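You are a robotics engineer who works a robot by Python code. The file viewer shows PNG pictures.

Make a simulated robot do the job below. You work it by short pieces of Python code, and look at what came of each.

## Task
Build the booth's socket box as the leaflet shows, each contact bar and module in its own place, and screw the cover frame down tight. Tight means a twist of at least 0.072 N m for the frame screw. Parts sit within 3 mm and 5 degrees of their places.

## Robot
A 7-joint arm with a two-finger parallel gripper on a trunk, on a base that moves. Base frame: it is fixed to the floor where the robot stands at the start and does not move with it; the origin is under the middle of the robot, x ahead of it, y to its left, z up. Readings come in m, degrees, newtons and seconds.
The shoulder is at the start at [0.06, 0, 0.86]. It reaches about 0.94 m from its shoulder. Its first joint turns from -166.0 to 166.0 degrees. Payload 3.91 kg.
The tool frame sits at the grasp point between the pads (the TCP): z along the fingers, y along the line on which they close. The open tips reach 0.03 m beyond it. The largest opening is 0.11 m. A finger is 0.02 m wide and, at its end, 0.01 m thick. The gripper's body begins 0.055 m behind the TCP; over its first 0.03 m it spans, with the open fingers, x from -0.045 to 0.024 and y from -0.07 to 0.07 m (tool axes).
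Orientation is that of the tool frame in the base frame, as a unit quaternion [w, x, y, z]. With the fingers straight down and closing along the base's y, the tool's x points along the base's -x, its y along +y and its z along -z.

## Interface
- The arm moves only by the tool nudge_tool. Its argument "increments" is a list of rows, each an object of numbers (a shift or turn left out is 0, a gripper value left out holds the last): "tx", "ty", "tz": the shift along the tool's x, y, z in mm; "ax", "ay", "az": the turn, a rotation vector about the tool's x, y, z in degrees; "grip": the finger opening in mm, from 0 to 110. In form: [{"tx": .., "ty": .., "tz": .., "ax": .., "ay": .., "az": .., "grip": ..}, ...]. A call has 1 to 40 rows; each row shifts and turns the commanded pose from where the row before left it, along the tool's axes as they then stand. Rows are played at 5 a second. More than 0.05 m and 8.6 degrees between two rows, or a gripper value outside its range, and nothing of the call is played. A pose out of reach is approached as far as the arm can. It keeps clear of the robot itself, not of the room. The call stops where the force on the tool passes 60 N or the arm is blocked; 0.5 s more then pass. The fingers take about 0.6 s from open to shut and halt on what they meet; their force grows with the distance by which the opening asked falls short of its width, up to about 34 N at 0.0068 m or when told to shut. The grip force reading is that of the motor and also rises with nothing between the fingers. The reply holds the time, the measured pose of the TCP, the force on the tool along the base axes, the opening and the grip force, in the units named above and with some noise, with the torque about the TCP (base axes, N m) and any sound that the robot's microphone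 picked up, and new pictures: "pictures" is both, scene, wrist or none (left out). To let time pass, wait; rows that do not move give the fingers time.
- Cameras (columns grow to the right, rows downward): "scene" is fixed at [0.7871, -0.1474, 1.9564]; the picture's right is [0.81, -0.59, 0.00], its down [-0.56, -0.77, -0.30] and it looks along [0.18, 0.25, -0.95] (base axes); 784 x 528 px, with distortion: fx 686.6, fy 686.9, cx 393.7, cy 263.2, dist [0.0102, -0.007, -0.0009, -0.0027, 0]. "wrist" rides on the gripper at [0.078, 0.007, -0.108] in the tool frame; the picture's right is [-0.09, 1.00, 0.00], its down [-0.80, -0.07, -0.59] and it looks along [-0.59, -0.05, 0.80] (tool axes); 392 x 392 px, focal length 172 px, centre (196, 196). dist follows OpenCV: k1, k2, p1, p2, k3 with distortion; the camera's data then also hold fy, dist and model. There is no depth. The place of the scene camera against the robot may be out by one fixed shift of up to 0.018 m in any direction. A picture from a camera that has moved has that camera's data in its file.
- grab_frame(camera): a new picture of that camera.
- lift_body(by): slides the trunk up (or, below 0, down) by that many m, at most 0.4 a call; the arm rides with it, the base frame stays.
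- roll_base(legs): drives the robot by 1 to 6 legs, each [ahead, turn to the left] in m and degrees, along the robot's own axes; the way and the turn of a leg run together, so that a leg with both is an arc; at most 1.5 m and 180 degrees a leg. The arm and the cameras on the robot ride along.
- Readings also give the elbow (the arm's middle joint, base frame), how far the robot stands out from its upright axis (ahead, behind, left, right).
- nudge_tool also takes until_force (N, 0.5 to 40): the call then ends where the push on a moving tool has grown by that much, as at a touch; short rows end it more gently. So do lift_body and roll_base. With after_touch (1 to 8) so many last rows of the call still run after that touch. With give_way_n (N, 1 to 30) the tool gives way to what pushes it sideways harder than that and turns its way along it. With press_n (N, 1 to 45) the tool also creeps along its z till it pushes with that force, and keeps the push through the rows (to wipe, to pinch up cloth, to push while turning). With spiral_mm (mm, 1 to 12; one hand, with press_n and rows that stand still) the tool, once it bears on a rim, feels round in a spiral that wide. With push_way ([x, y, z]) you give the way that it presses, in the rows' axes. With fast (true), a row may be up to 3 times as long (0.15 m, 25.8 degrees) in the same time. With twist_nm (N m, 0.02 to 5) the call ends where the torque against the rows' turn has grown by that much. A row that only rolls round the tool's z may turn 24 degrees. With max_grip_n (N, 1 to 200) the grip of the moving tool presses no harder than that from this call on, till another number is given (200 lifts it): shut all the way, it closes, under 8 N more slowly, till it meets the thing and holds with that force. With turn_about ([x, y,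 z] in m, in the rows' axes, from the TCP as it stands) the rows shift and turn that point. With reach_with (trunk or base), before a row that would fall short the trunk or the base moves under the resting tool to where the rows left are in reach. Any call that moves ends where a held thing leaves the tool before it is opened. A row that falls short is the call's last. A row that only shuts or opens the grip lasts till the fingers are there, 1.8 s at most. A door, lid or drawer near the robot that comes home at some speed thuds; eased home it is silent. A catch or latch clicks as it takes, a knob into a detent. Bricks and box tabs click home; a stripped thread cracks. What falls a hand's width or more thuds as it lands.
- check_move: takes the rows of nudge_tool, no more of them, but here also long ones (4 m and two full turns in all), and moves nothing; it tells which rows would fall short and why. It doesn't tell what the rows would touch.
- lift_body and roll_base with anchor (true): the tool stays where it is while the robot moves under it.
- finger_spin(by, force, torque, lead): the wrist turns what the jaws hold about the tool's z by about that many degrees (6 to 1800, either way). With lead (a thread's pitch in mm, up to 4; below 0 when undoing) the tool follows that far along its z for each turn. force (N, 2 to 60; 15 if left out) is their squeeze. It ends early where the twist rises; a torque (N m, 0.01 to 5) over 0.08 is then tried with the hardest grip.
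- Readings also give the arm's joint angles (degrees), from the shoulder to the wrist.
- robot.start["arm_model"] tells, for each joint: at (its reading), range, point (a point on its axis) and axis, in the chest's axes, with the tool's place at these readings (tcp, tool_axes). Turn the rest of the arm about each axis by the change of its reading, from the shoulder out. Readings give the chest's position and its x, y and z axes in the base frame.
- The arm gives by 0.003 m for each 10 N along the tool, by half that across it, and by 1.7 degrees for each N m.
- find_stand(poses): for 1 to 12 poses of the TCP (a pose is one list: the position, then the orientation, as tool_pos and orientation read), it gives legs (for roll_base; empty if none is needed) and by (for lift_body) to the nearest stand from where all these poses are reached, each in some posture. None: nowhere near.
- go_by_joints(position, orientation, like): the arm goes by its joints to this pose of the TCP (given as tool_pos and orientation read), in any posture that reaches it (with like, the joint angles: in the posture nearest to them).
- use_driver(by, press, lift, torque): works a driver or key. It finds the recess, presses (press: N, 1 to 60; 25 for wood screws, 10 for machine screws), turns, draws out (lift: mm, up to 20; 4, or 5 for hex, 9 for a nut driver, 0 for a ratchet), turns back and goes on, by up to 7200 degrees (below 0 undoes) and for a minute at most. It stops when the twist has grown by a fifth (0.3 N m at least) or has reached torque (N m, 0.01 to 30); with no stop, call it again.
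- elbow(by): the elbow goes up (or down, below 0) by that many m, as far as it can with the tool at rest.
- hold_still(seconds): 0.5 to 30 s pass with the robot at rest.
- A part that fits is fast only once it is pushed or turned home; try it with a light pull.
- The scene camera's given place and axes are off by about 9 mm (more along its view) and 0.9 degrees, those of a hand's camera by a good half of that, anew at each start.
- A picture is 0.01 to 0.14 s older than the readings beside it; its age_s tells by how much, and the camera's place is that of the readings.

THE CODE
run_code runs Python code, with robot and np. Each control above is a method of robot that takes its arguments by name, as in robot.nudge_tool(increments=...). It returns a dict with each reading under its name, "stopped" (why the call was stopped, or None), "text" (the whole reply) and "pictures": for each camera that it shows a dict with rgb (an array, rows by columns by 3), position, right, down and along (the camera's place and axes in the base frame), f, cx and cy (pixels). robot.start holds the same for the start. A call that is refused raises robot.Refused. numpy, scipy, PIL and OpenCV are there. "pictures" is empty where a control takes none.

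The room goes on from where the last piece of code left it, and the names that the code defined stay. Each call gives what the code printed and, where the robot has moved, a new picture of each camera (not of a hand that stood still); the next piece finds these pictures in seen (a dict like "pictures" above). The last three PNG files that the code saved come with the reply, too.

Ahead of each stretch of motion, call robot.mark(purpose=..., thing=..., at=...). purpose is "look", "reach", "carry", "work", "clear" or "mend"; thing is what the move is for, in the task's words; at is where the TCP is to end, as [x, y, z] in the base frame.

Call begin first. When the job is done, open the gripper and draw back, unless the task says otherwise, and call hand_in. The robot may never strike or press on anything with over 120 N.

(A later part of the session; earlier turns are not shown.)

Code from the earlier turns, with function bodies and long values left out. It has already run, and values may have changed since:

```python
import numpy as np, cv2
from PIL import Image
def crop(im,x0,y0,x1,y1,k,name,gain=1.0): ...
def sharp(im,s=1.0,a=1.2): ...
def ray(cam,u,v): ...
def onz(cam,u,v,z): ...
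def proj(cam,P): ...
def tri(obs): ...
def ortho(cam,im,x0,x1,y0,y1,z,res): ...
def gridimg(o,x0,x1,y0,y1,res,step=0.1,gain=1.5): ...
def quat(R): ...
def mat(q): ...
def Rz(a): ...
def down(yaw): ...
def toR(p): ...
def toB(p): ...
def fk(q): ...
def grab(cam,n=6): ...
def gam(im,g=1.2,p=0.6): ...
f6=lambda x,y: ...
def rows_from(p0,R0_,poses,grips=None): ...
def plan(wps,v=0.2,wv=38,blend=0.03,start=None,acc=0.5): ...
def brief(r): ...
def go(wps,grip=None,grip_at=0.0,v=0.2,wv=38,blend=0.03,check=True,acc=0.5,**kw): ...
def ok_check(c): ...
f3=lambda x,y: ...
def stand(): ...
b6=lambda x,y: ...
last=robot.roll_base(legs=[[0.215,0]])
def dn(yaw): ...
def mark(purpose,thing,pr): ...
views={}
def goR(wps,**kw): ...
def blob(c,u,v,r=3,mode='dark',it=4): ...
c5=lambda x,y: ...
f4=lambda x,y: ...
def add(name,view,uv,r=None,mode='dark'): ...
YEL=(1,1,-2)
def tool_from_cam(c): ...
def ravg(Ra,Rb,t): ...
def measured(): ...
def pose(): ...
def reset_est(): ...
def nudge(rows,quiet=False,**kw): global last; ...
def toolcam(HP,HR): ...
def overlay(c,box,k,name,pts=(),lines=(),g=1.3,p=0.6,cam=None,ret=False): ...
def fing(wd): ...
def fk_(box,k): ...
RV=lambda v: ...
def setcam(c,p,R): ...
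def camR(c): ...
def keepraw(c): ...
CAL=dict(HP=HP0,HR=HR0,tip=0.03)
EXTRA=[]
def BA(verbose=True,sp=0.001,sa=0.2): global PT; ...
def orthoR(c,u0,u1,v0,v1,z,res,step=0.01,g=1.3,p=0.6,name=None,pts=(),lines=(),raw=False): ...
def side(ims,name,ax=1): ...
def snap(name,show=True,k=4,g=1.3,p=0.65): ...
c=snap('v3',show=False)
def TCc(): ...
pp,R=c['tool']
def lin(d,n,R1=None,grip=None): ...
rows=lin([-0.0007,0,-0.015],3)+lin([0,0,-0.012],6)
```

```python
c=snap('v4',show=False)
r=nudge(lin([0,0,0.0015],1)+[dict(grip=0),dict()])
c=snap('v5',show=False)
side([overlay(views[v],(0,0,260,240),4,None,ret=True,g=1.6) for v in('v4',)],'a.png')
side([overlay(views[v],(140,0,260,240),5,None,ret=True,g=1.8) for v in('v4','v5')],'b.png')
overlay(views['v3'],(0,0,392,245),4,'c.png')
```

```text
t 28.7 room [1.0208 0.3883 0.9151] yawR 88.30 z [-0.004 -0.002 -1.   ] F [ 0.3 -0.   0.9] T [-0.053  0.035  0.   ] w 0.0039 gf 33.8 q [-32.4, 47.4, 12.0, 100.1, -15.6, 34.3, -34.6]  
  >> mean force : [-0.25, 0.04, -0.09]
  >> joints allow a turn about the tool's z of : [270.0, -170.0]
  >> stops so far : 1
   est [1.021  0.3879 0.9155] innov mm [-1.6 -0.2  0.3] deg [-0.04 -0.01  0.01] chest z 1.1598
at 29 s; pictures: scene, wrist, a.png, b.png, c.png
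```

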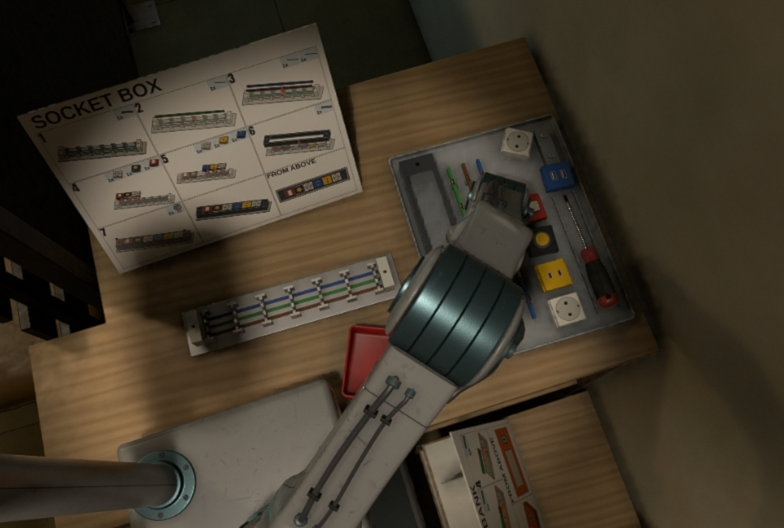

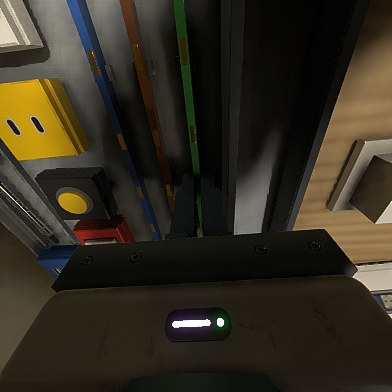

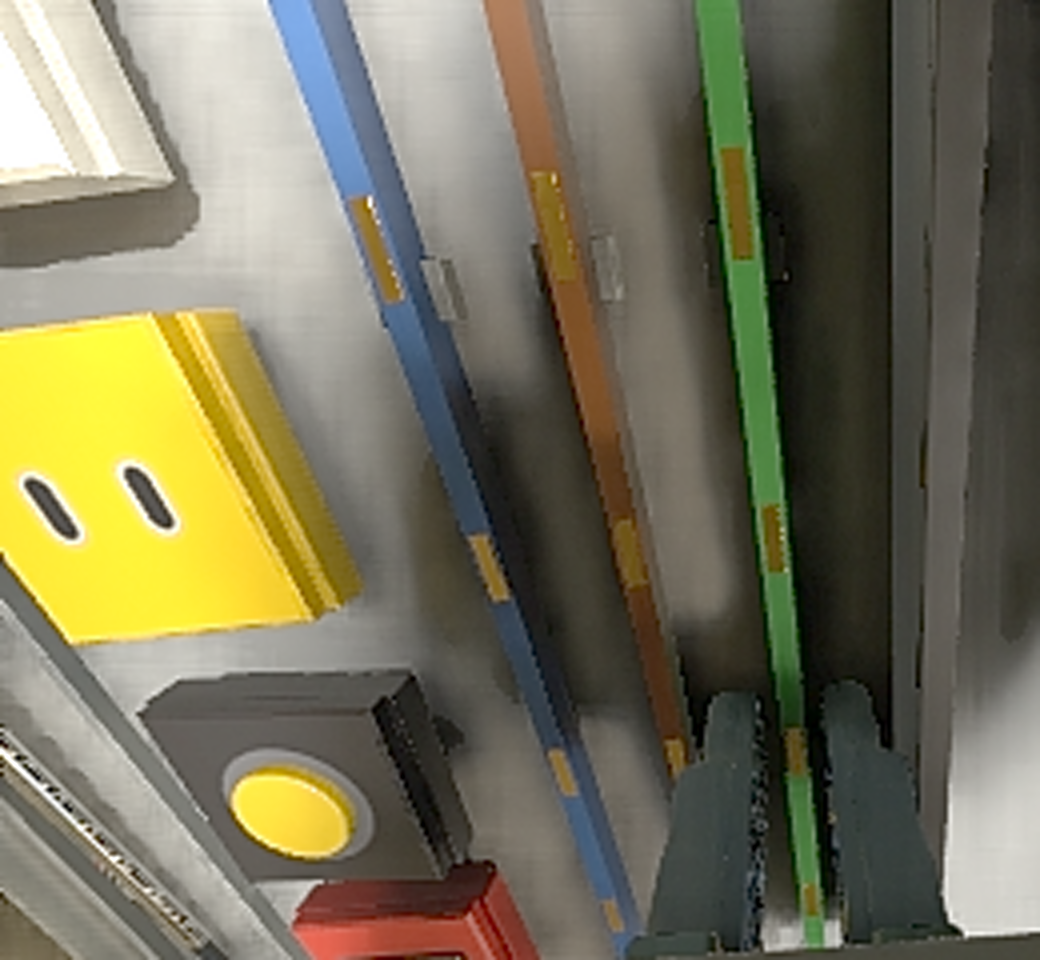

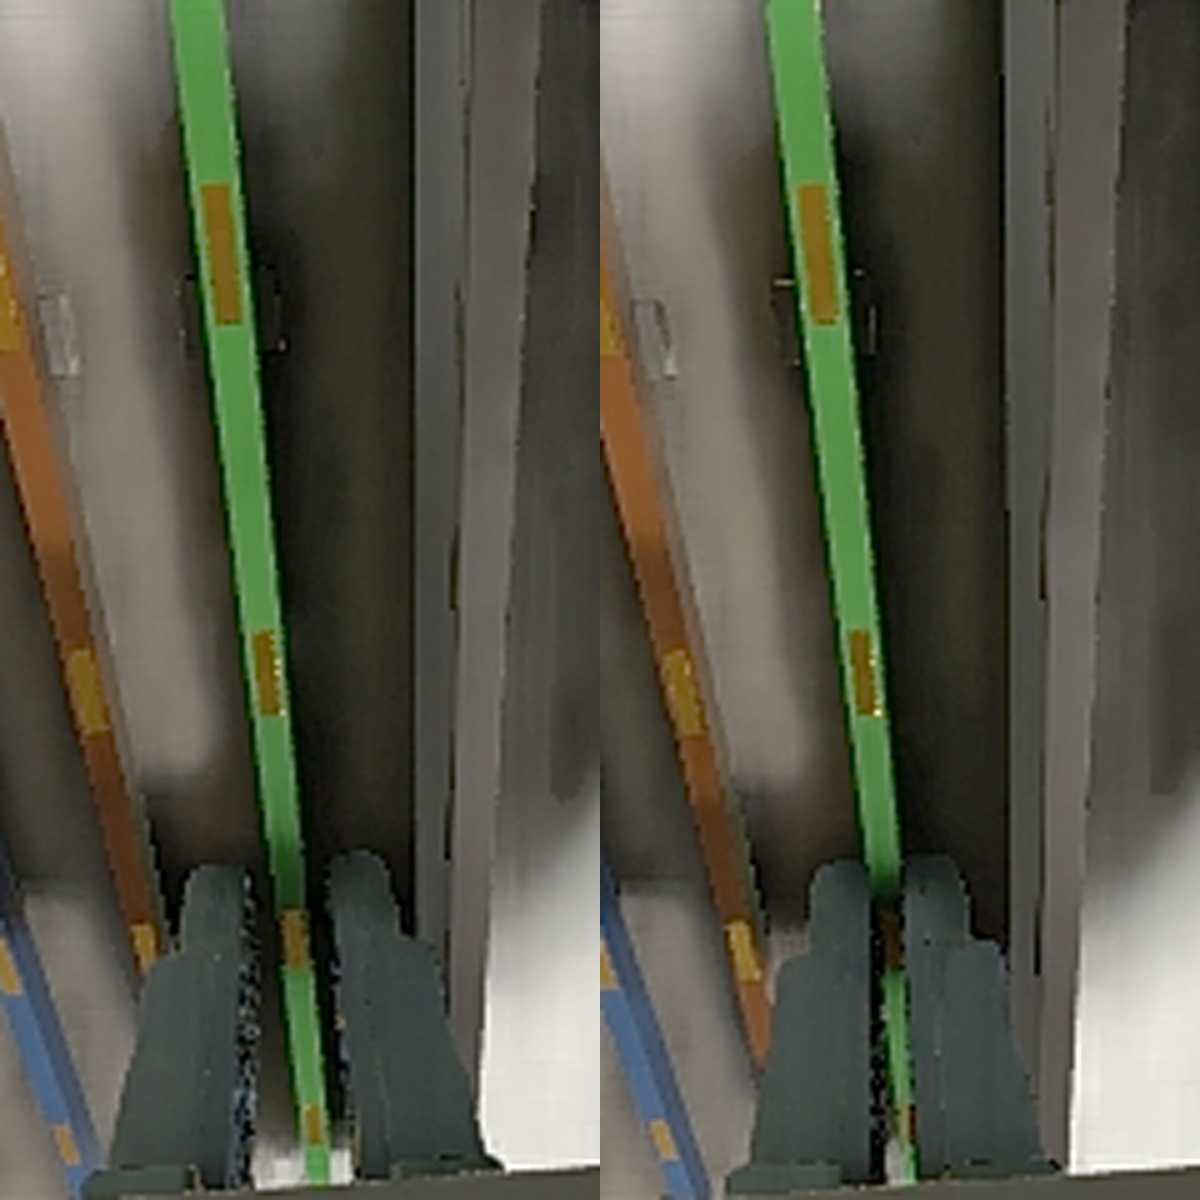

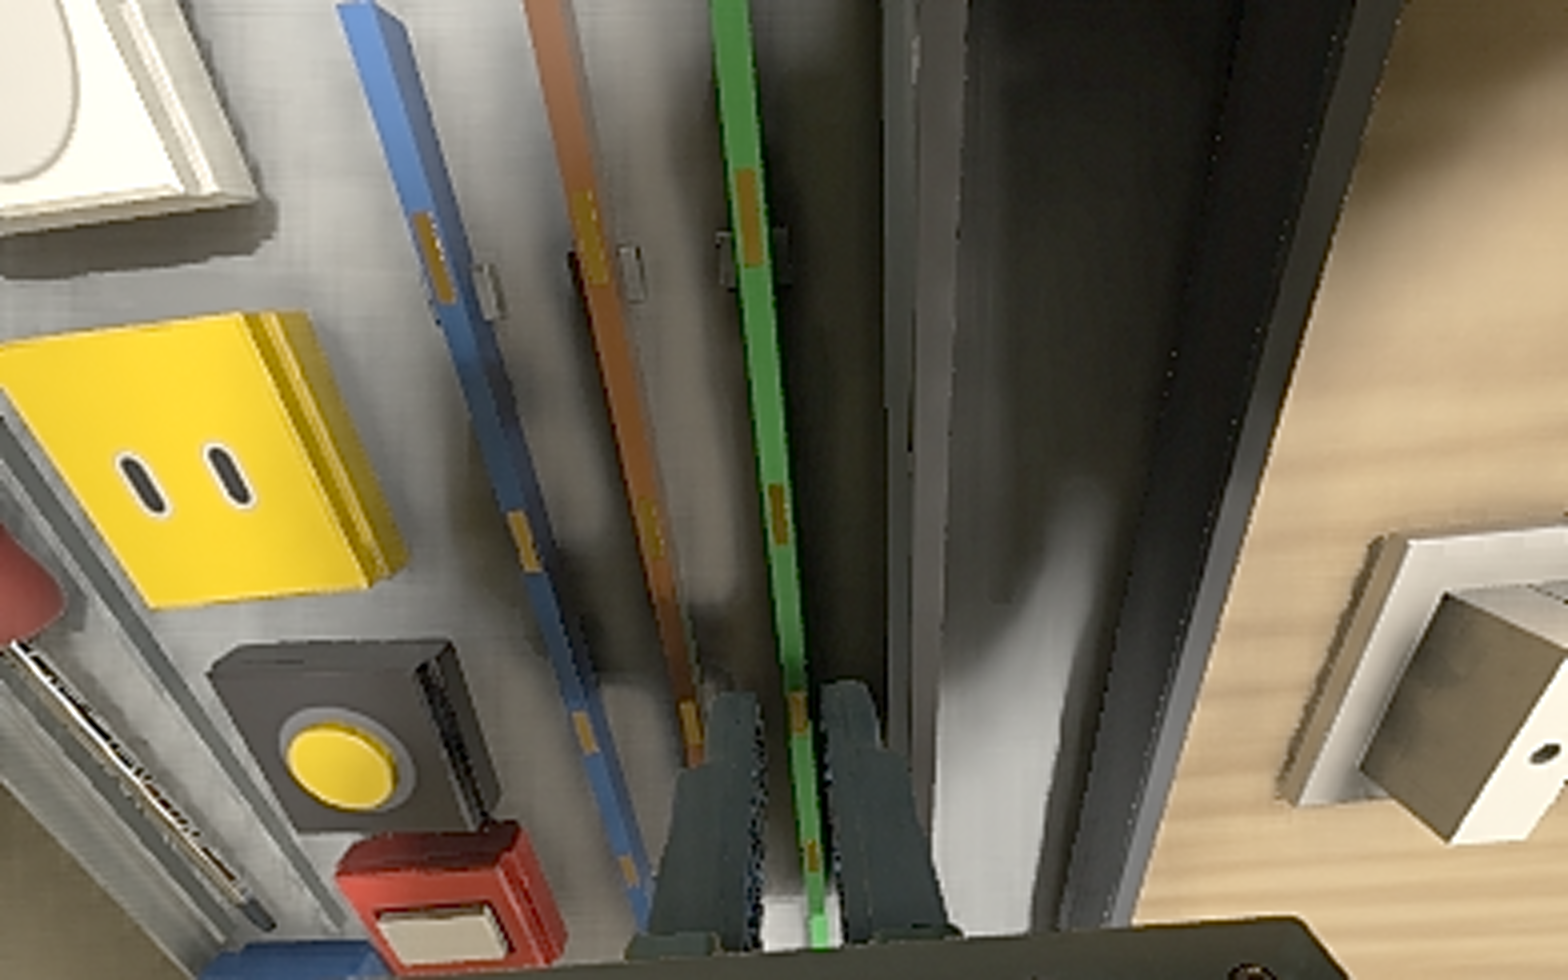

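```python
mark('carry','green contact bar',[0.7355,0.4072,0.92])
goR([([1.021,0.388,1.0],dn(88.3)),([0.7355,0.4072,0.99],dn(178.64))],v=0.16,blend=0.04)
c=snap('v6')
```

```text
t 32.6 room [0.7341 0.4056 0.9901] yawR 178.30 z [ 0.0014  0.0042 -1.    ] F [0.1 0.3 0. ] T [-0.044 -0.025 -0.02 ] w 0.0039 gf 34.3 q [-41.2, 29.4, 37.6, 129.3, -35.1, 31.3, -72.4]  
  >> joints allow a turn about the tool's z of : [320.0, -130.0]
  >> stops so far : 1
   est [0.7352 0.4066 0.9898] innov mm [-0.8 -1.9 -0.5] deg [ 0.26 -0.1  -0.31] chest z 1.1598
at 33 s; pictures: scene, wrist, v6.png
```

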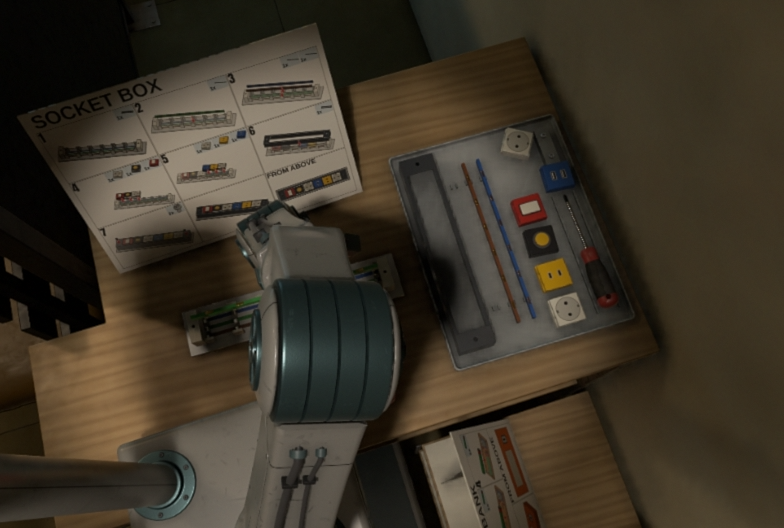

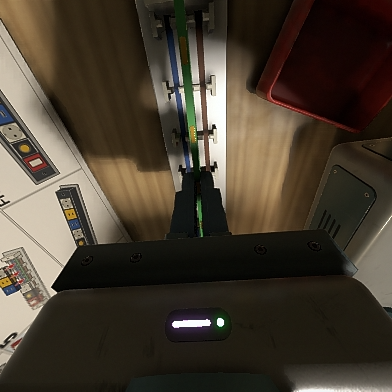

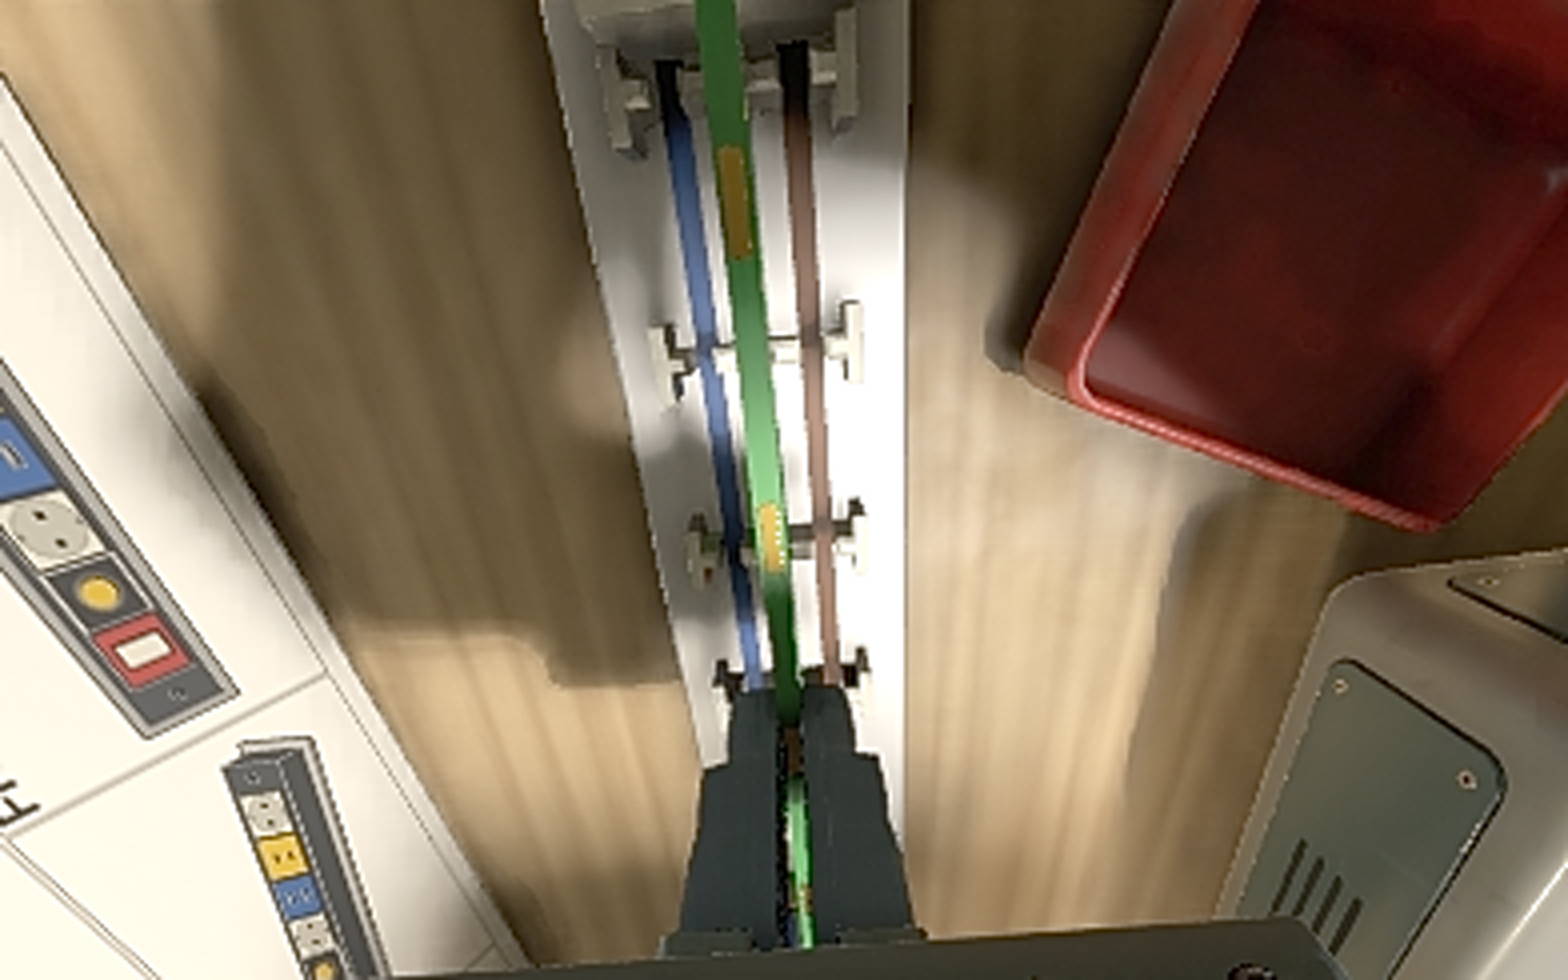

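```python
add('boxR','v3',f4(1547,753),5);add('ya','v3',f4(230,476),11);add('yb','v3',f4(143,485),11);add('btn','v3',f4(341,766),17,YEL);add('rock','v3',f4(442,940))
add('plNR','v3',f4(1408,540));add('plFR','v3',f4(1296,805));add('poFR','v3',f4(1450,843));add('poFL','v3',f4(1528,839));add('poNRb','v3',f4(1448,594));add('poFRb','v3',f4(1360,768))
for i,u in enumerate([(749,217),(779,514),(798,711),(812,857)]): add('gc%d'%i,'v3',f4(*u))
for i,u in enumerate([(737,204),(773,538),(795,751),(810,900)]): add('gc%d'%i,'v4',f4(*u))
add('ya','v4',f4(149,498),13);add('yb','v4',f4(52,508),13);add('btn','v4',f4(292,812),19,YEL);add('blN','v3',f4(355,3));add('yFR','v3',f4(150,608));add('yFR','v4',f4(69,644))
add('lbtn','v6',f4(97,593),8,YEL);add('lbtn','v1',f4(1291,852),4,YEL);add('lbtn','v2',f4(1497,1005),5,YEL);add('lbtn','sc',fk_((185,120),9)(1029,626),4,YEL)
add('lrock','v6',f4(141,650));add('lrock','v1',f4(1324,850));add('lrock','v2',f4(1541,999));add('lrock','sc',fk_((185,120),9)(944,654))
EXTRA.clear()
EXTRA.append(lambda D,HP,HR,x:[(D['gc%d'%i][2]-D['gc2'][2])/0.0003 for i in(0,1,3,4,5)]+[(D['boxL'][2]-D['boxR'][2])/0.0003]+[(D[k][2]-D['boxR'][2])/0.0003 for k in('poFR','poNR','poFL')]+[(D[k][2]-D['plNR'][2])/0.0005 for k in('plFR','plNL','plFL','poNRb','poFRb')]+[(D[k][2]-D['gc2'][2])/0.0005 for k in('gN','gF','brN','brF','blN')])
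BA()
overlay(views['v6'],(125,0,245,190),7,'a.png',g=1.0,p=0.8)
side([orthoR(views[v],0.68,0.90,0.365,0.45,z,0.00015,g=1.1,p=.7) for v,z in(('v6',PT['plNR'][2]),('v1',PT['plNR'][2]))],'b.png',0)
```

```text
Traceback (most recent call last):
  File "code28", line 2, in <module>
    add('boxR','v3',f4(1547,753),5);add('ya','v3',f4(230,476),11);add('yb','v3',f4(143,485),11);add('btn','v3',f4(341,766),17,YEL);add('rock','v3',f4(442,940))
    ~~~^^^^^^^^^^^^^^^^^^^^^^^^^^^^
  File "code19", line 19, in add
    uv2=blob(views[view],*uv,r,mode)
  File "code19", line 10, in blob
    ys,xs=np.mgrid[max(0,y0-R_):y0+R_+1,max(0,x0-R_):x0+R_+1];g_=G[ys,xs];d=np.hypot(xs-u,ys-v)
                                                                 ~^^^^^^^
IndexError: index 392 is out of bounds for axis 1 with size 392
at 33 s; pictures: none, as the robot has not moved
```

```python
add('boxR','v3',f4(1547,753));add('ya','v3',f4(230,476),11);add('yb','v3',f4(143,485),11);add('btn','v3',f4(341,766),17,YEL);add('rock','v3',f4(442,940))
add('plNR','v3',f4(1408,540));add('plFR','v3',f4(1296,805));add('poFR','v3',f4(1450,843));add('poFL','v3',f4(1528,839));add('poNRb','v3',f4(1448,594));add('poFRb','v3',f4(1360,768))
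for i,u in enumerate([(749,217),(779,514),(798,711),(812,857)]): add('gc%d'%i,'v3',f4(*u))
for i,u in enumerate([(737,204),(773,538),(795,751),(810,900)]): add('gc%d'%i,'v4',f4(*u))
add('ya','v4',f4(149,498),13);add('yb','v4',f4(52,508),11);add('btn','v4',f4(292,812),19,YEL);add('blN','v3',f4(355,3));add('yFR','v3',f4(150,608));add('yFR','v4',f4(69,644))
add('lbtn','v6',f4(97,593),8,YEL);add('lbtn','v1',f4(1291,852),4,YEL);add('lbtn','v2',f4(1497,1005),5,YEL);add('lbtn','sc',fk_((185,120),9)(1029,626),4,YEL)
add('lrock','v6',f4(141,650));add('lrock','v1',f4(1324,850));add('lrock','v2',f4(1541,999));add('lrock','sc',fk_((185,120),9)(944,654))
EXTRA.clear()
EXTRA.append(lambda D,HP,HR,x:[(D['gc%d'%i][2]-D['gc2'][2])/0.0003 for i in(0,1,3,4,5)]+[(D['boxL'][2]-D['boxR'][2])/0.0003]+[(D[k][2]-D['boxR'][2])/0.0003 for k in('poFR','poNR','poFL')]+[(D[k][2]-D['plNR'][2])/0.0005 for k in('plFR','plNL','plFL','poNRb','poFRb')]+[(D[k][2]-D['gc2'][2])/0.0005 for k in('gN','gF','brN','brF','blN')])
BA()
overlay(views['v6'],(125,0,245,190),7,'a.png',g=1.0,p=0.8)
side([orthoR(views[v],0.68,0.90,0.365,0.45,z,0.00015,g=1.1,p=.7) for v,z in(('v6',PT['plNR'][2]),('v1',PT['plNR'][2]))],'b.png',0)
```

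```text
moved btn v4 [ 72.6 202.6] [ 71.6 202.6]
cost 72.5 dof 196 dHP mm [ 4.3576 -1.3256  2.8009] sd [0.8 0.4 2. ] dHR [-0.39  0.08  0.38] tip 0.0293+-0.0018 [0.07 0.72] scene [-2.5 -3.3  0.9] [ 0.07  0.61 -0.05]
  v1 [-0.9  0.2  0.7] [-0.05 -0.14  0.03]
  v2 [ 0.3  0.4 -0.2] [0.01 0.05 0.1 ]
  v3 [-0.1 -0.4 -0.2] [-0.01  0.01  0.  ]
  v4 [-0.2 -0.4 -0.3] [-0.04  0.02  0.09]
  v6 [ 0.4 -0.1 -0.2] [-0.03 -0.02 -0.05]
  w1 [0.2 0.3 0.2] [ 0.17 -0.11 -0.04]
  w2 [-0.2  0.1  0.1] [ 0.02 -0.   -0.02]
  w3 [ 0.2 -0.  -0.2] [-0.05 -0.07  0.  ]
  w4 [ 0.2 -0.   0.2] [ 0.    0.07 -0.1 ]
  boxL [0.5583 0.4114 0.9189] sdz 2.2 {'sc': 0.1, 'w4': 0.4, 'w2': 0.2}
  boxR [0.8659 0.4043 0.9189] sdz 2.2 {'sc': 0.2, 'v1': 0.2, 'w3': 0.2, 'w2': 0.4, 'v2': 0.1, 'v3': 0.2}
  frN [0.9661 0.2596 0.9117] sdz 5.4 {'sc': 0.1, 'w4': 0.2}
  w2a [1.1215 0.2518 0.9055] sdz 2.8 {'sc': 0.0, 'v1': 0.0}
  w2b [1.1219 0.2708 0.9058] sdz 3.0 {'sc': 0.0, 'v1': 0.0}
  ya [1.1156 0.3208 0.9048] sdz 2.4 {'sc': 0.1, 'v1': 0.0, 'v2': 0.2, 'v3': 0.1, 'v4': 0.1}
  yb [1.1316 0.3204 0.9049] sdz 2.3 {'sc': 0.0, 'v1': 0.2, 'v2': 0.2, 'v3': 0.0, 'v4': 0.1}
  btn [1.1252 0.3808 0.9078] sdz 2.4 {'sc': 0.3, 'v1': 0.4, 'w3': 0.1, 'v2': 0.4, 'v3': 0.4, 'v4': 0.4}
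  rock [1.1257 0.4386 0.9091] sdz 2.5 {'sc': 0.3, 'v1': 0.1, 'w3': 0.3, 'w4': 0.4, 'v2': 0.4, 'v3': 0.1}
  gN [1.0178 0.2679 0.8931] sdz 2.3 {'sc': 0.2, 'v1': 0.2}
  gF [1.0264 0.5547 0.8932] sdz 2.3 {'sc': 0.1, 'v1': 0.1}
  brN [1.0439 0.2675 0.8931] sdz 2.3 {'sc': 0.2, 'v1': 0.2}
  brF [1.0525 0.5543 0.8932] sdz 2.3 {'sc': 0.1, 'v1': 0.2}
  blN [1.0701 0.2667 0.8931] sdz 2.3 {'sc': 0.4, 'v1': 0.4, 'v3': 0.1}
  plNR [0.8853 0.3672 0.8863] sdz 2.2 {'sc': 0.2, 'v1': 0.1, 'w3': 0.7, 'w2': 0.6, 'v2': 0.6, 'v3': 0.2}
  plFR [0.8861 0.441  0.8864] sdz 2.3 {'sc': 0.2, 'v1': 0.4, 'v2': 0.2, 'v3': 0.1}
  plNL [0.5373 0.3753 0.8863] sdz 2.3 {'sc': 0.1, 'w3': 0.4, 'w4': 0.4, 'w2': 0.2, 'w1': 0.3}
  plFL [0.5386 0.449  0.8863] sdz 2.3 {'sc': 0.1, 'w1': 0.3}
  poFR [0.875  0.4284 0.9189] sdz 2.2 {'v2': 0.3, 'v1': 0.2, 'sc': 0.3, 'v3': 0.4}
  poNR [0.8742 0.3795 0.9188] sdz 2.2 {'v2': 0.5, 'v1': 0.5, 'sc': 0.4}
  poFL [0.8578 0.429  0.919 ] sdz 2.2 {'v2': 0.3, 'v1': 0.3, 'sc': 0.2, 'v3': 0.1}
  poNRb [0.8714 0.3808 0.8865] sdz 2.3 {'v2': 0.2, 'v1': 0.3, 'v3': 0.5}
  poFRb [0.8729 0.4299 0.8864] sdz 2.3 {'v2': 0.5, 'v1': 0.6, 'v3': 0.1}
  gc0 [1.0187 0.2965 0.8932] sdz 2.2 {'sc': 0.2, 'v1': 0.6, 'v3': 0.1, 'v4': 0.1}
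  gc1 [1.0199 0.3427 0.8932] sdz 2.2 {'sc': 0.1, 'v1': 0.4, 'v2': 0.3, 'v3': 0.1, 'v4': 0.2}
  gc2 [1.0211 0.3887 0.8932] sdz 2.2 {'sc': 0.1, 'v1': 0.2, 'v2': 0.2, 'v3': 0.2, 'v4': 0.1}
  gc3 [1.0226 0.4351 0.8933] sdz 2.2 {'sc': 0.5, 'v1': 0.2, 'v2': 0.2, 'v3': 0.5, 'v4': 0.1}
  gc4 [1.0235 0.4813 0.8932] sdz 2.2 {'sc': 0.1, 'v1': 0.3, 'v2': 0.2}
  gc5 [1.0249 0.5282 0.8932] sdz 2.2 {'sc': 0.1, 'v1': 0.3, 'v2': 0.1}
  yNR [1.1445 0.2976 0.9043] sdz 2.6 {'v2': 0.2, 'v1': 0.2, 'sc': 1.0}
  yFR [1.1464 0.3419 0.9041] sdz 2.4 {'v2': 0.2, 'v1': 0.4, 'sc': 0.4, 'v3': 0.1, 'v4': 0.2}
  usb1 [1.185 0.48  0.907] sdz 2.9 {'v2': 0.2, 'v1': 0.1, 'sc': 0.1}
  usb2 [1.2013 0.478  0.9075] sdz 2.8 {'v2': 0.2, 'v1': 0.2, 'sc': 0.1}
  s2 [1.1974 0.5177 0.8999] sdz 2.9 {'v2': 0.1, 'v1': 0.2, 'sc': 0.1}
  s1 [1.1997 0.5586 0.8984] sdz 4.4 {'v1': 0.3, 'sc': 0.1}
  lbtn [0.7747 0.5797 0.9231] sdz 2.4 {'v6': 0.1, 'v1': 0.2, 'v2': 0.1, 'sc': 0.1}
  lrock [0.7586 0.5799 0.9226] sdz 2.4 {'v6': 0.2, 'v1': 0.9, 'v2': 0.5, 'sc': 0.2}
at 33 s; pictures: a.png, b.png
```

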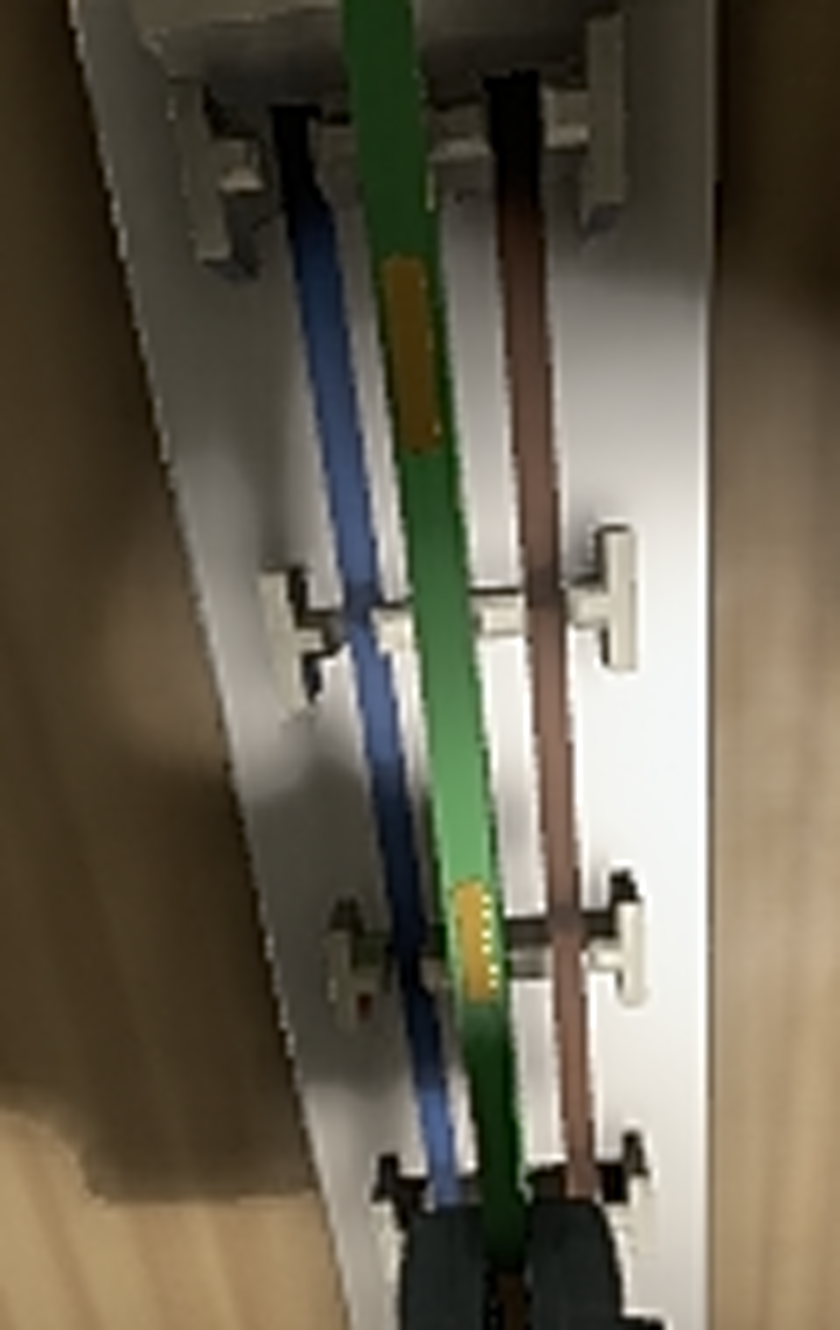

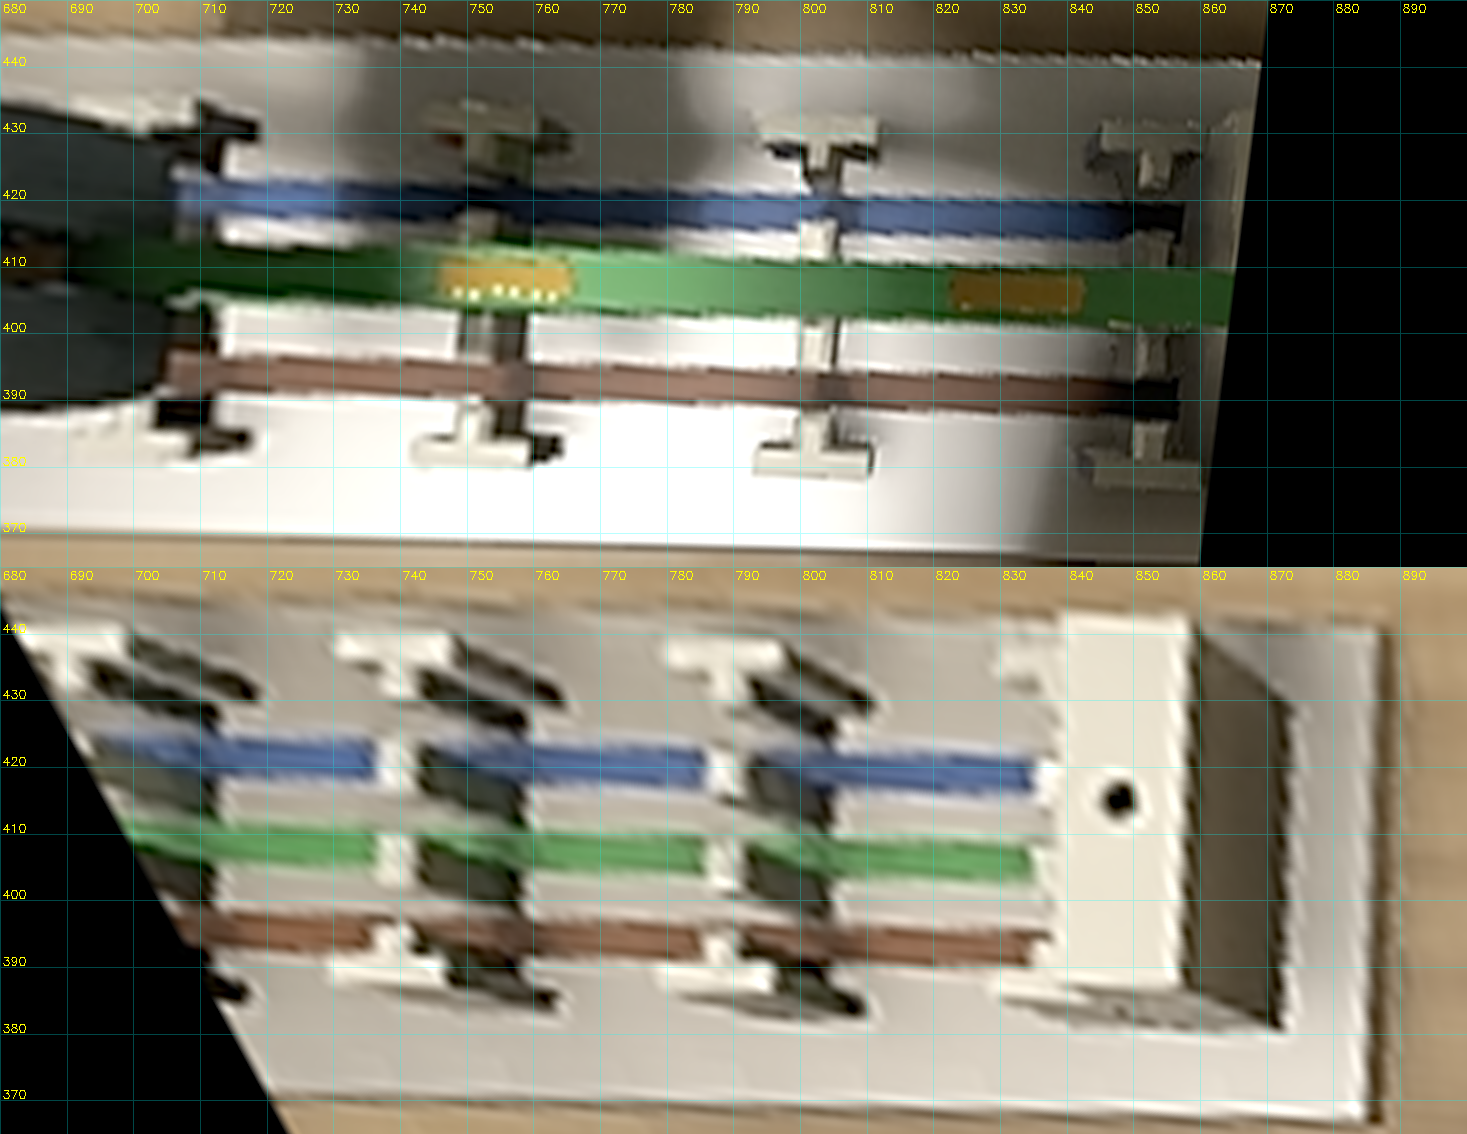

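```python
side([orthoR(views[v],0.53,0.90,0.365,0.455,z,0.00024,g=1.1,p=.8) for v,z in(('sc',0.903),('sc',0.919),('v6',0.903))],'a.png',0)
side([orthoR(views[v],0.82,0.90,0.36,0.45,z,0.0002,g=1.1,p=.8) for v,z in(('v2',0.8863),('v3',0.8863),('v2',0.919),('v1',0.919))],'b.png',1)
```

```text
at 33 s; pictures: a.png, b.png
```

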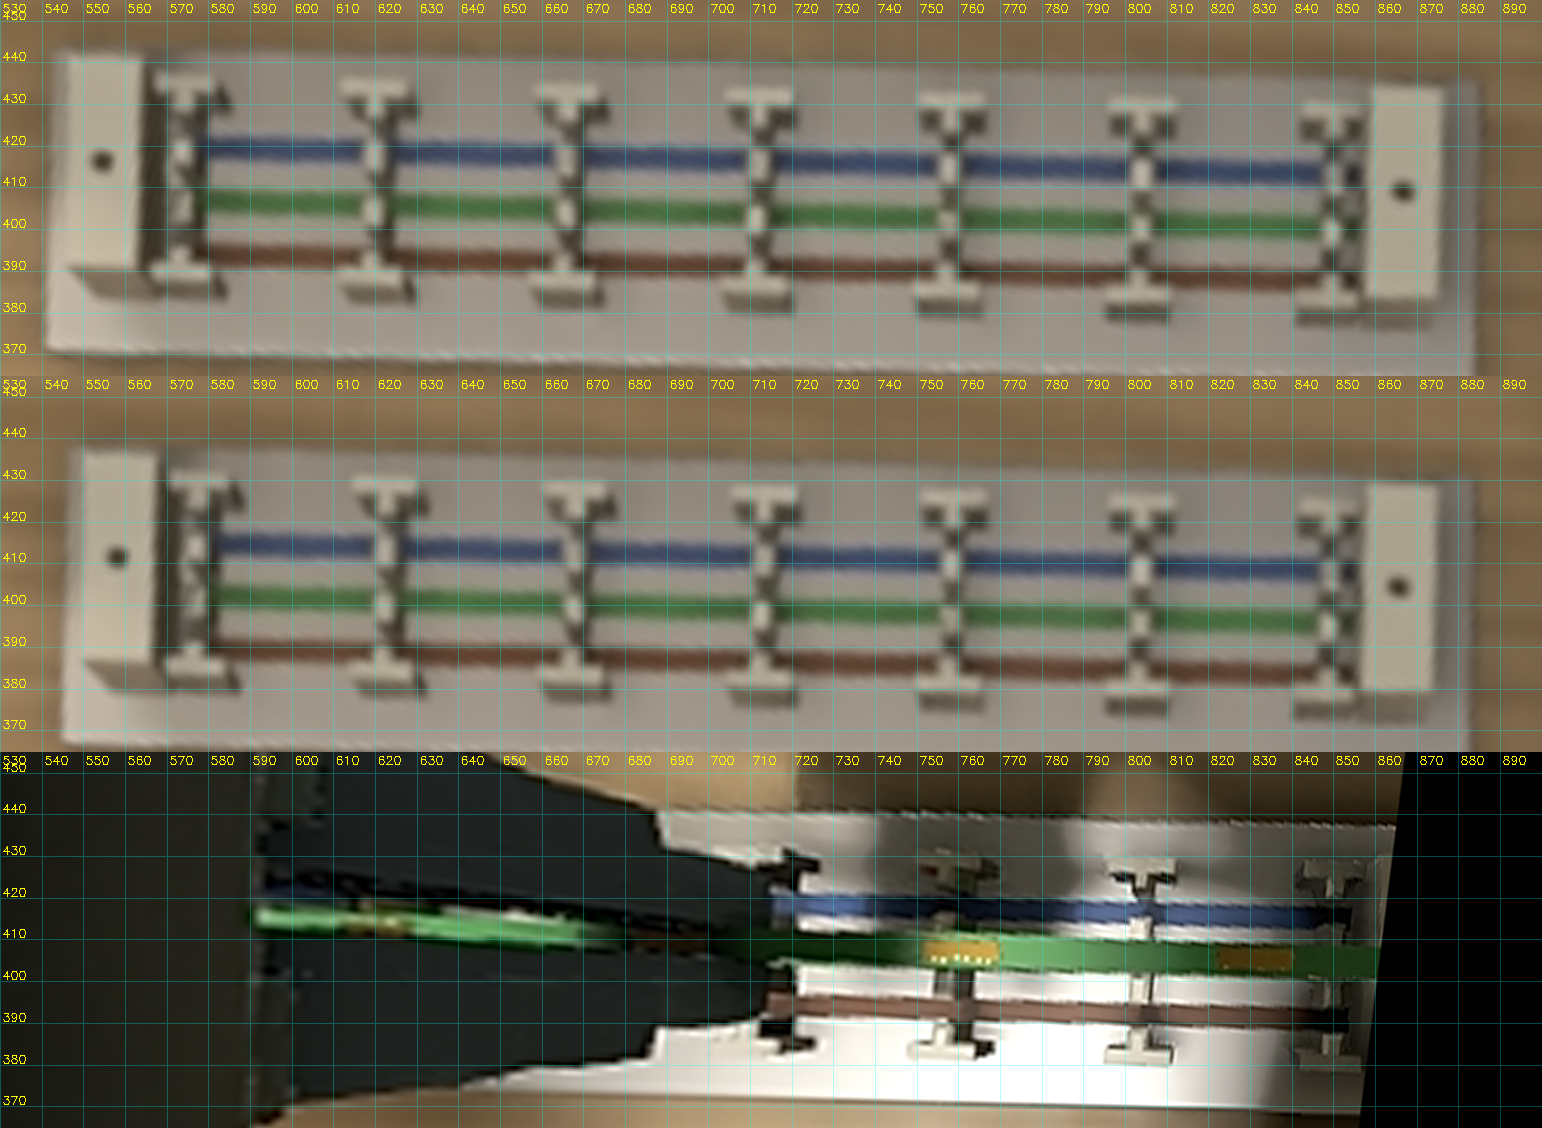

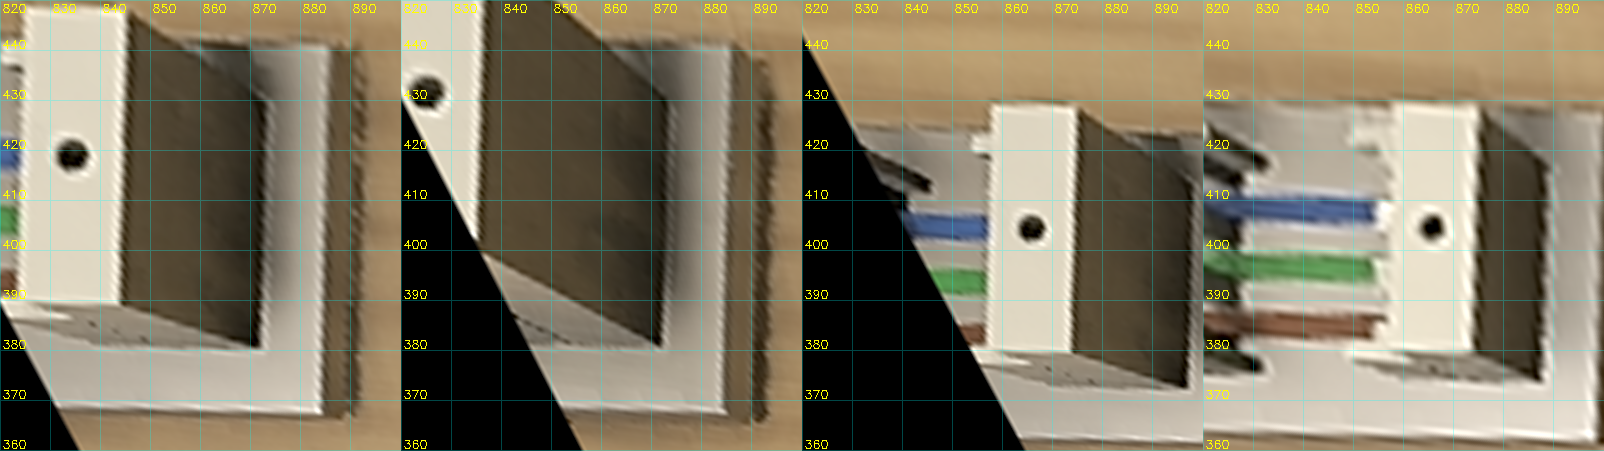

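```python
F7=fk_((125,0),7);F12=fk_((268,85),12)
for k,u in dict(Tn6=(606,108),Tf6=(200,172),Tn5=(621,600),Tf5=(281,641),Tn4=(630,954),Tf4=(346,980)).items(): add(k,'v6',F7(*u))
for k,u in dict(Tn5=(879,270),Tf5=(739,642),Tn4=(1270,237),Tf4=(1086,614)).items(): add(k,'v1',F12(*u))
def from_ortho(view,u0,v1,z,res,x,y): return tuple(proj(views[view],toB([u0+x*res,v1-y*res,z])))
for i,(a,b) in enumerate([((184,82),(180,271)),((374,87),(371,276)),((567,92),(562,281)),((759,96),(754,285)),((951,100),(946,289)),((1142,105),(1138,294)),((1335,110),(1329,299))]):
    add('Tf%d'%i,'sc',from_ortho('sc',0.53,0.455,0.903,0.00024,*a));add('Tn%d'%i,'sc',from_ortho('sc',0.53,0.455,0.903,0.00024,*b))
def boxcon(D,HP,HR,x):
    c=(D['boxL']+D['boxR'])/2;ex=D['boxR']-D['boxL'];ex[2]=0;ex/=np.linalg.norm(ex);ey=np.array([-ex[1],ex[0],0]);o=[]
    for i in(4,5,6):
        n,f=D['Tn%d'%i]-c,D['Tf%d'%i]-c
        o+=[(n@ex-0.046*(i-3))/0.0002,(f@ex-0.046*(i-3))/0.0002,(n+f)@ey/0.0002,(n[2]-f[2])/0.0002,(n[2]-D['Tn5'][2]+c[2])/0.0002]
    o+=list((D['poNR']-D['poNRb'])[:2]/0.0004)+list((D['poFR']-D['poFRb'])[:2]/0.0004)
    o+=[(D['plNR']+D['plFR']-2*c)@ey/0.0005,(D['plNL']+D['plFL']-2*c)@ey/0.0005,(D['plNR']+D['plNL']-2*c)@ex/0.0005,(D['plFR']+D['plFL']-2*c)@ex/0.0005]
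    o+=[(np.linalg.norm(D['gc%d'%i]-D['gc2'])-0.046*abs(i-2))/0.0003 for i in (0,1,3,4,5)]
    return o
EXTRA.append(boxcon)
BA()
```

```text
cost 109.4 dof 238 dHP mm [ 4.4133 -1.4788  2.5924] sd [0.7 0.4 1.9] dHR [-0.42  0.13  0.35] tip 0.0295+-0.0018 [0.09 0.79] scene [ 0.  -2.5  2. ] [-0.01  0.75  0.  ]
  v1 [-1.   0.2  0.4] [-0.05 -0.21  0.02]
  v2 [ 0.4  0.3 -0.4] [0.   0.06 0.11]
  v3 [-0.1 -0.6 -0.3] [-0.03 -0.03  0.  ]
  v4 [-0.1 -0.5 -0.3] [-0.03  0.02  0.07]
  v6 [ 0.3  0.5 -0.1] [-0.18 -0.07  0.05]
  w1 [0.3 0.2 0.2] [ 0.14 -0.16 -0.08]
  w2 [-0.2  0.   0.2] [ 0.01 -0.01 -0.03]
  w3 [ 0.2 -0.1 -0. ] [-0.03 -0.08 -0.01]
  w4 [ 0.3 -0.   0.2] [ 0.02  0.07 -0.1 ]
  boxL [0.5579 0.4108 0.9188] sdz 2.1 {'sc': 0.2, 'w4': 0.3, 'w2': 0.3}
  boxR [0.8657 0.4039 0.9187] sdz 2.1 {'sc': 0.1, 'v1': 0.3, 'w3': 0.1, 'w2': 0.4, 'v2': 0.1, 'v3': 0.0}
  frN [0.9662 0.2591 0.9124] sdz 5.4 {'sc': 0.1, 'w4': 0.3}
  w2a [1.1217 0.2515 0.9054] sdz 2.7 {'sc': 0.1, 'v1': 0.1}
  w2b [1.1221 0.2705 0.9057] sdz 2.9 {'sc': 0.0, 'v1': 0.1}
  ya [1.1156 0.3205 0.9049] sdz 2.3 {'sc': 0.1, 'v1': 0.0, 'v2': 0.2, 'v3': 0.2, 'v4': 0.1}
  yb [1.1317 0.3201 0.9051] sdz 2.3 {'sc': 0.0, 'v1': 0.2, 'v2': 0.2, 'v3': 0.1, 'v4': 0.1}
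  btn [1.1251 0.3804 0.9081] sdz 2.3 {'sc': 0.3, 'v1': 0.3, 'w3': 0.1, 'v2': 0.4, 'v3': 0.4, 'v4': 0.4}
  rock [1.1255 0.4382 0.9093] sdz 2.4 {'sc': 0.2, 'v1': 0.1, 'w3': 0.3, 'w4': 0.4, 'v2': 0.4, 'v3': 0.1}
  gN [1.0179 0.2676 0.8937] sdz 2.1 {'sc': 0.2, 'v1': 0.2}
  gF [1.0261 0.5539 0.8938] sdz 2.1 {'sc': 0.1, 'v1': 0.2}
  brN [1.0439 0.2672 0.8937] sdz 2.1 {'sc': 0.3, 'v1': 0.3}
  brF [1.0522 0.5535 0.8938] sdz 2.1 {'sc': 0.1, 'v1': 0.2}
  blN [1.0701 0.2665 0.8937] sdz 2.1 {'sc': 0.5, 'v1': 0.4, 'v3': 0.0}
  plNR [0.8856 0.3666 0.8873] sdz 2.1 {'sc': 0.2, 'v1': 0.3, 'w3': 0.9, 'w2': 1.0, 'v2': 0.8, 'v3': 0.2}
  plFR [0.8865 0.4402 0.8872] sdz 2.1 {'sc': 0.2, 'v1': 0.4, 'v2': 0.1, 'v3': 0.3}
  plNL [0.5368 0.3745 0.8872] sdz 2.2 {'sc': 0.2, 'w3': 0.3, 'w4': 0.5, 'w2': 0.3, 'w1': 0.2}
  plFL [0.5387 0.448  0.8873] sdz 2.2 {'sc': 0.0, 'w1': 0.4}
  poFR [0.8746 0.4283 0.9187] sdz 2.1 {'v2': 0.2, 'v1': 0.3, 'sc': 0.5, 'v3': 0.3}
  poNR [0.8736 0.3793 0.9185] sdz 2.1 {'v2': 0.8, 'v1': 0.1, 'sc': 0.5}
  poFL [0.8577 0.4287 0.9189] sdz 2.1 {'v2': 0.4, 'v1': 0.4, 'sc': 0.3, 'v3': 0.1}
  poNRb [0.8731 0.3796 0.8882] sdz 2.1 {'v2': 0.3, 'v1': 0.2, 'v3': 0.6}
  poFRb [0.8743 0.4283 0.8878] sdz 2.1 {'v2': 0.9, 'v1': 0.2, 'v3': 0.0}
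  gc0 [1.0188 0.2962 0.8938] sdz 2.1 {'sc': 0.1, 'v1': 0.6, 'v3': 0.0, 'v4': 0.1}
  gc1 [1.02   0.3423 0.8938] sdz 2.1 {'sc': 0.0, 'v1': 0.4, 'v2': 0.4, 'v3': 0.1, 'v4': 0.2}
  gc2 [1.0212 0.3883 0.8938] sdz 2.1 {'sc': 0.2, 'v1': 0.3, 'v2': 0.1, 'v3': 0.3, 'v4': 0.1}
  gc3 [1.0225 0.4343 0.8939] sdz 2.1 {'sc': 0.5, 'v1': 0.2, 'v2': 0.2, 'v3': 0.5, 'v4': 0.1}
  gc4 [1.0234 0.4804 0.8938] sdz 2.1 {'sc': 0.2, 'v1': 0.3, 'v2': 0.2}
  gc5 [1.0247 0.5265 0.8939] sdz 2.1 {'sc': 0.6, 'v1': 0.1, 'v2': 0.3}
  yNR [1.1446 0.2973 0.9043] sdz 2.5 {'v2': 0.2, 'v1': 0.2, 'sc': 1.0}
  yFR [1.1463 0.3417 0.9043] sdz 2.3 {'v2': 0.2, 'v1': 0.4, 'sc': 0.5, 'v3': 0.1, 'v4': 0.2}
  usb1 [1.1849 0.4796 0.907 ] sdz 2.8 {'v2': 0.2, 'v1': 0.1, 'sc': 0.1}
  usb2 [1.2011 0.4777 0.9075] sdz 2.8 {'v2': 0.2, 'v1': 0.2, 'sc': 0.1}
  s2 [1.1972 0.5173 0.8999] sdz 2.9 {'v2': 0.1, 'v1': 0.1, 'sc': 0.0}
  s1 [1.1993 0.558  0.8987] sdz 4.3 {'v1': 0.3, 'sc': 0.1}
  lbtn [0.7746 0.5793 0.9232] sdz 2.2 {'v6': 0.2, 'v1': 0.3, 'v2': 0.1, 'sc': 0.1}
  lrock [0.7585 0.5795 0.9228] sdz 2.3 {'v6': 0.4, 'v1': 0.6, 'v2': 0.6, 'sc': 0.3}
  Tn6 [0.8492 0.3815 0.9073] sdz 2.1 {'v6': 0.3, 'sc': 0.2}
  Tf6 [0.8501 0.4269 0.9073] sdz 2.1 {'v6': 0.9, 'sc': 0.1}
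  Tn5 [0.8033 0.3826 0.9074] sdz 2.1 {'v6': 0.3, 'v1': 0.1, 'sc': 0.2}
  Tf5 [0.8043 0.428  0.9074] sdz 2.1 {'v6': 0.3, 'v1': 0.3, 'sc': 0.2}
  Tn4 [0.7573 0.3838 0.9074] sdz 2.1 {'v6': 0.3, 'v1': 0.4, 'sc': 0.1}
  Tf4 [0.7584 0.4288 0.9073] sdz 2.1 {'v6': 0.6, 'v1': 0.1, 'sc': 0.2}
at 33 s; pictures: none, as the robot has not moved
```

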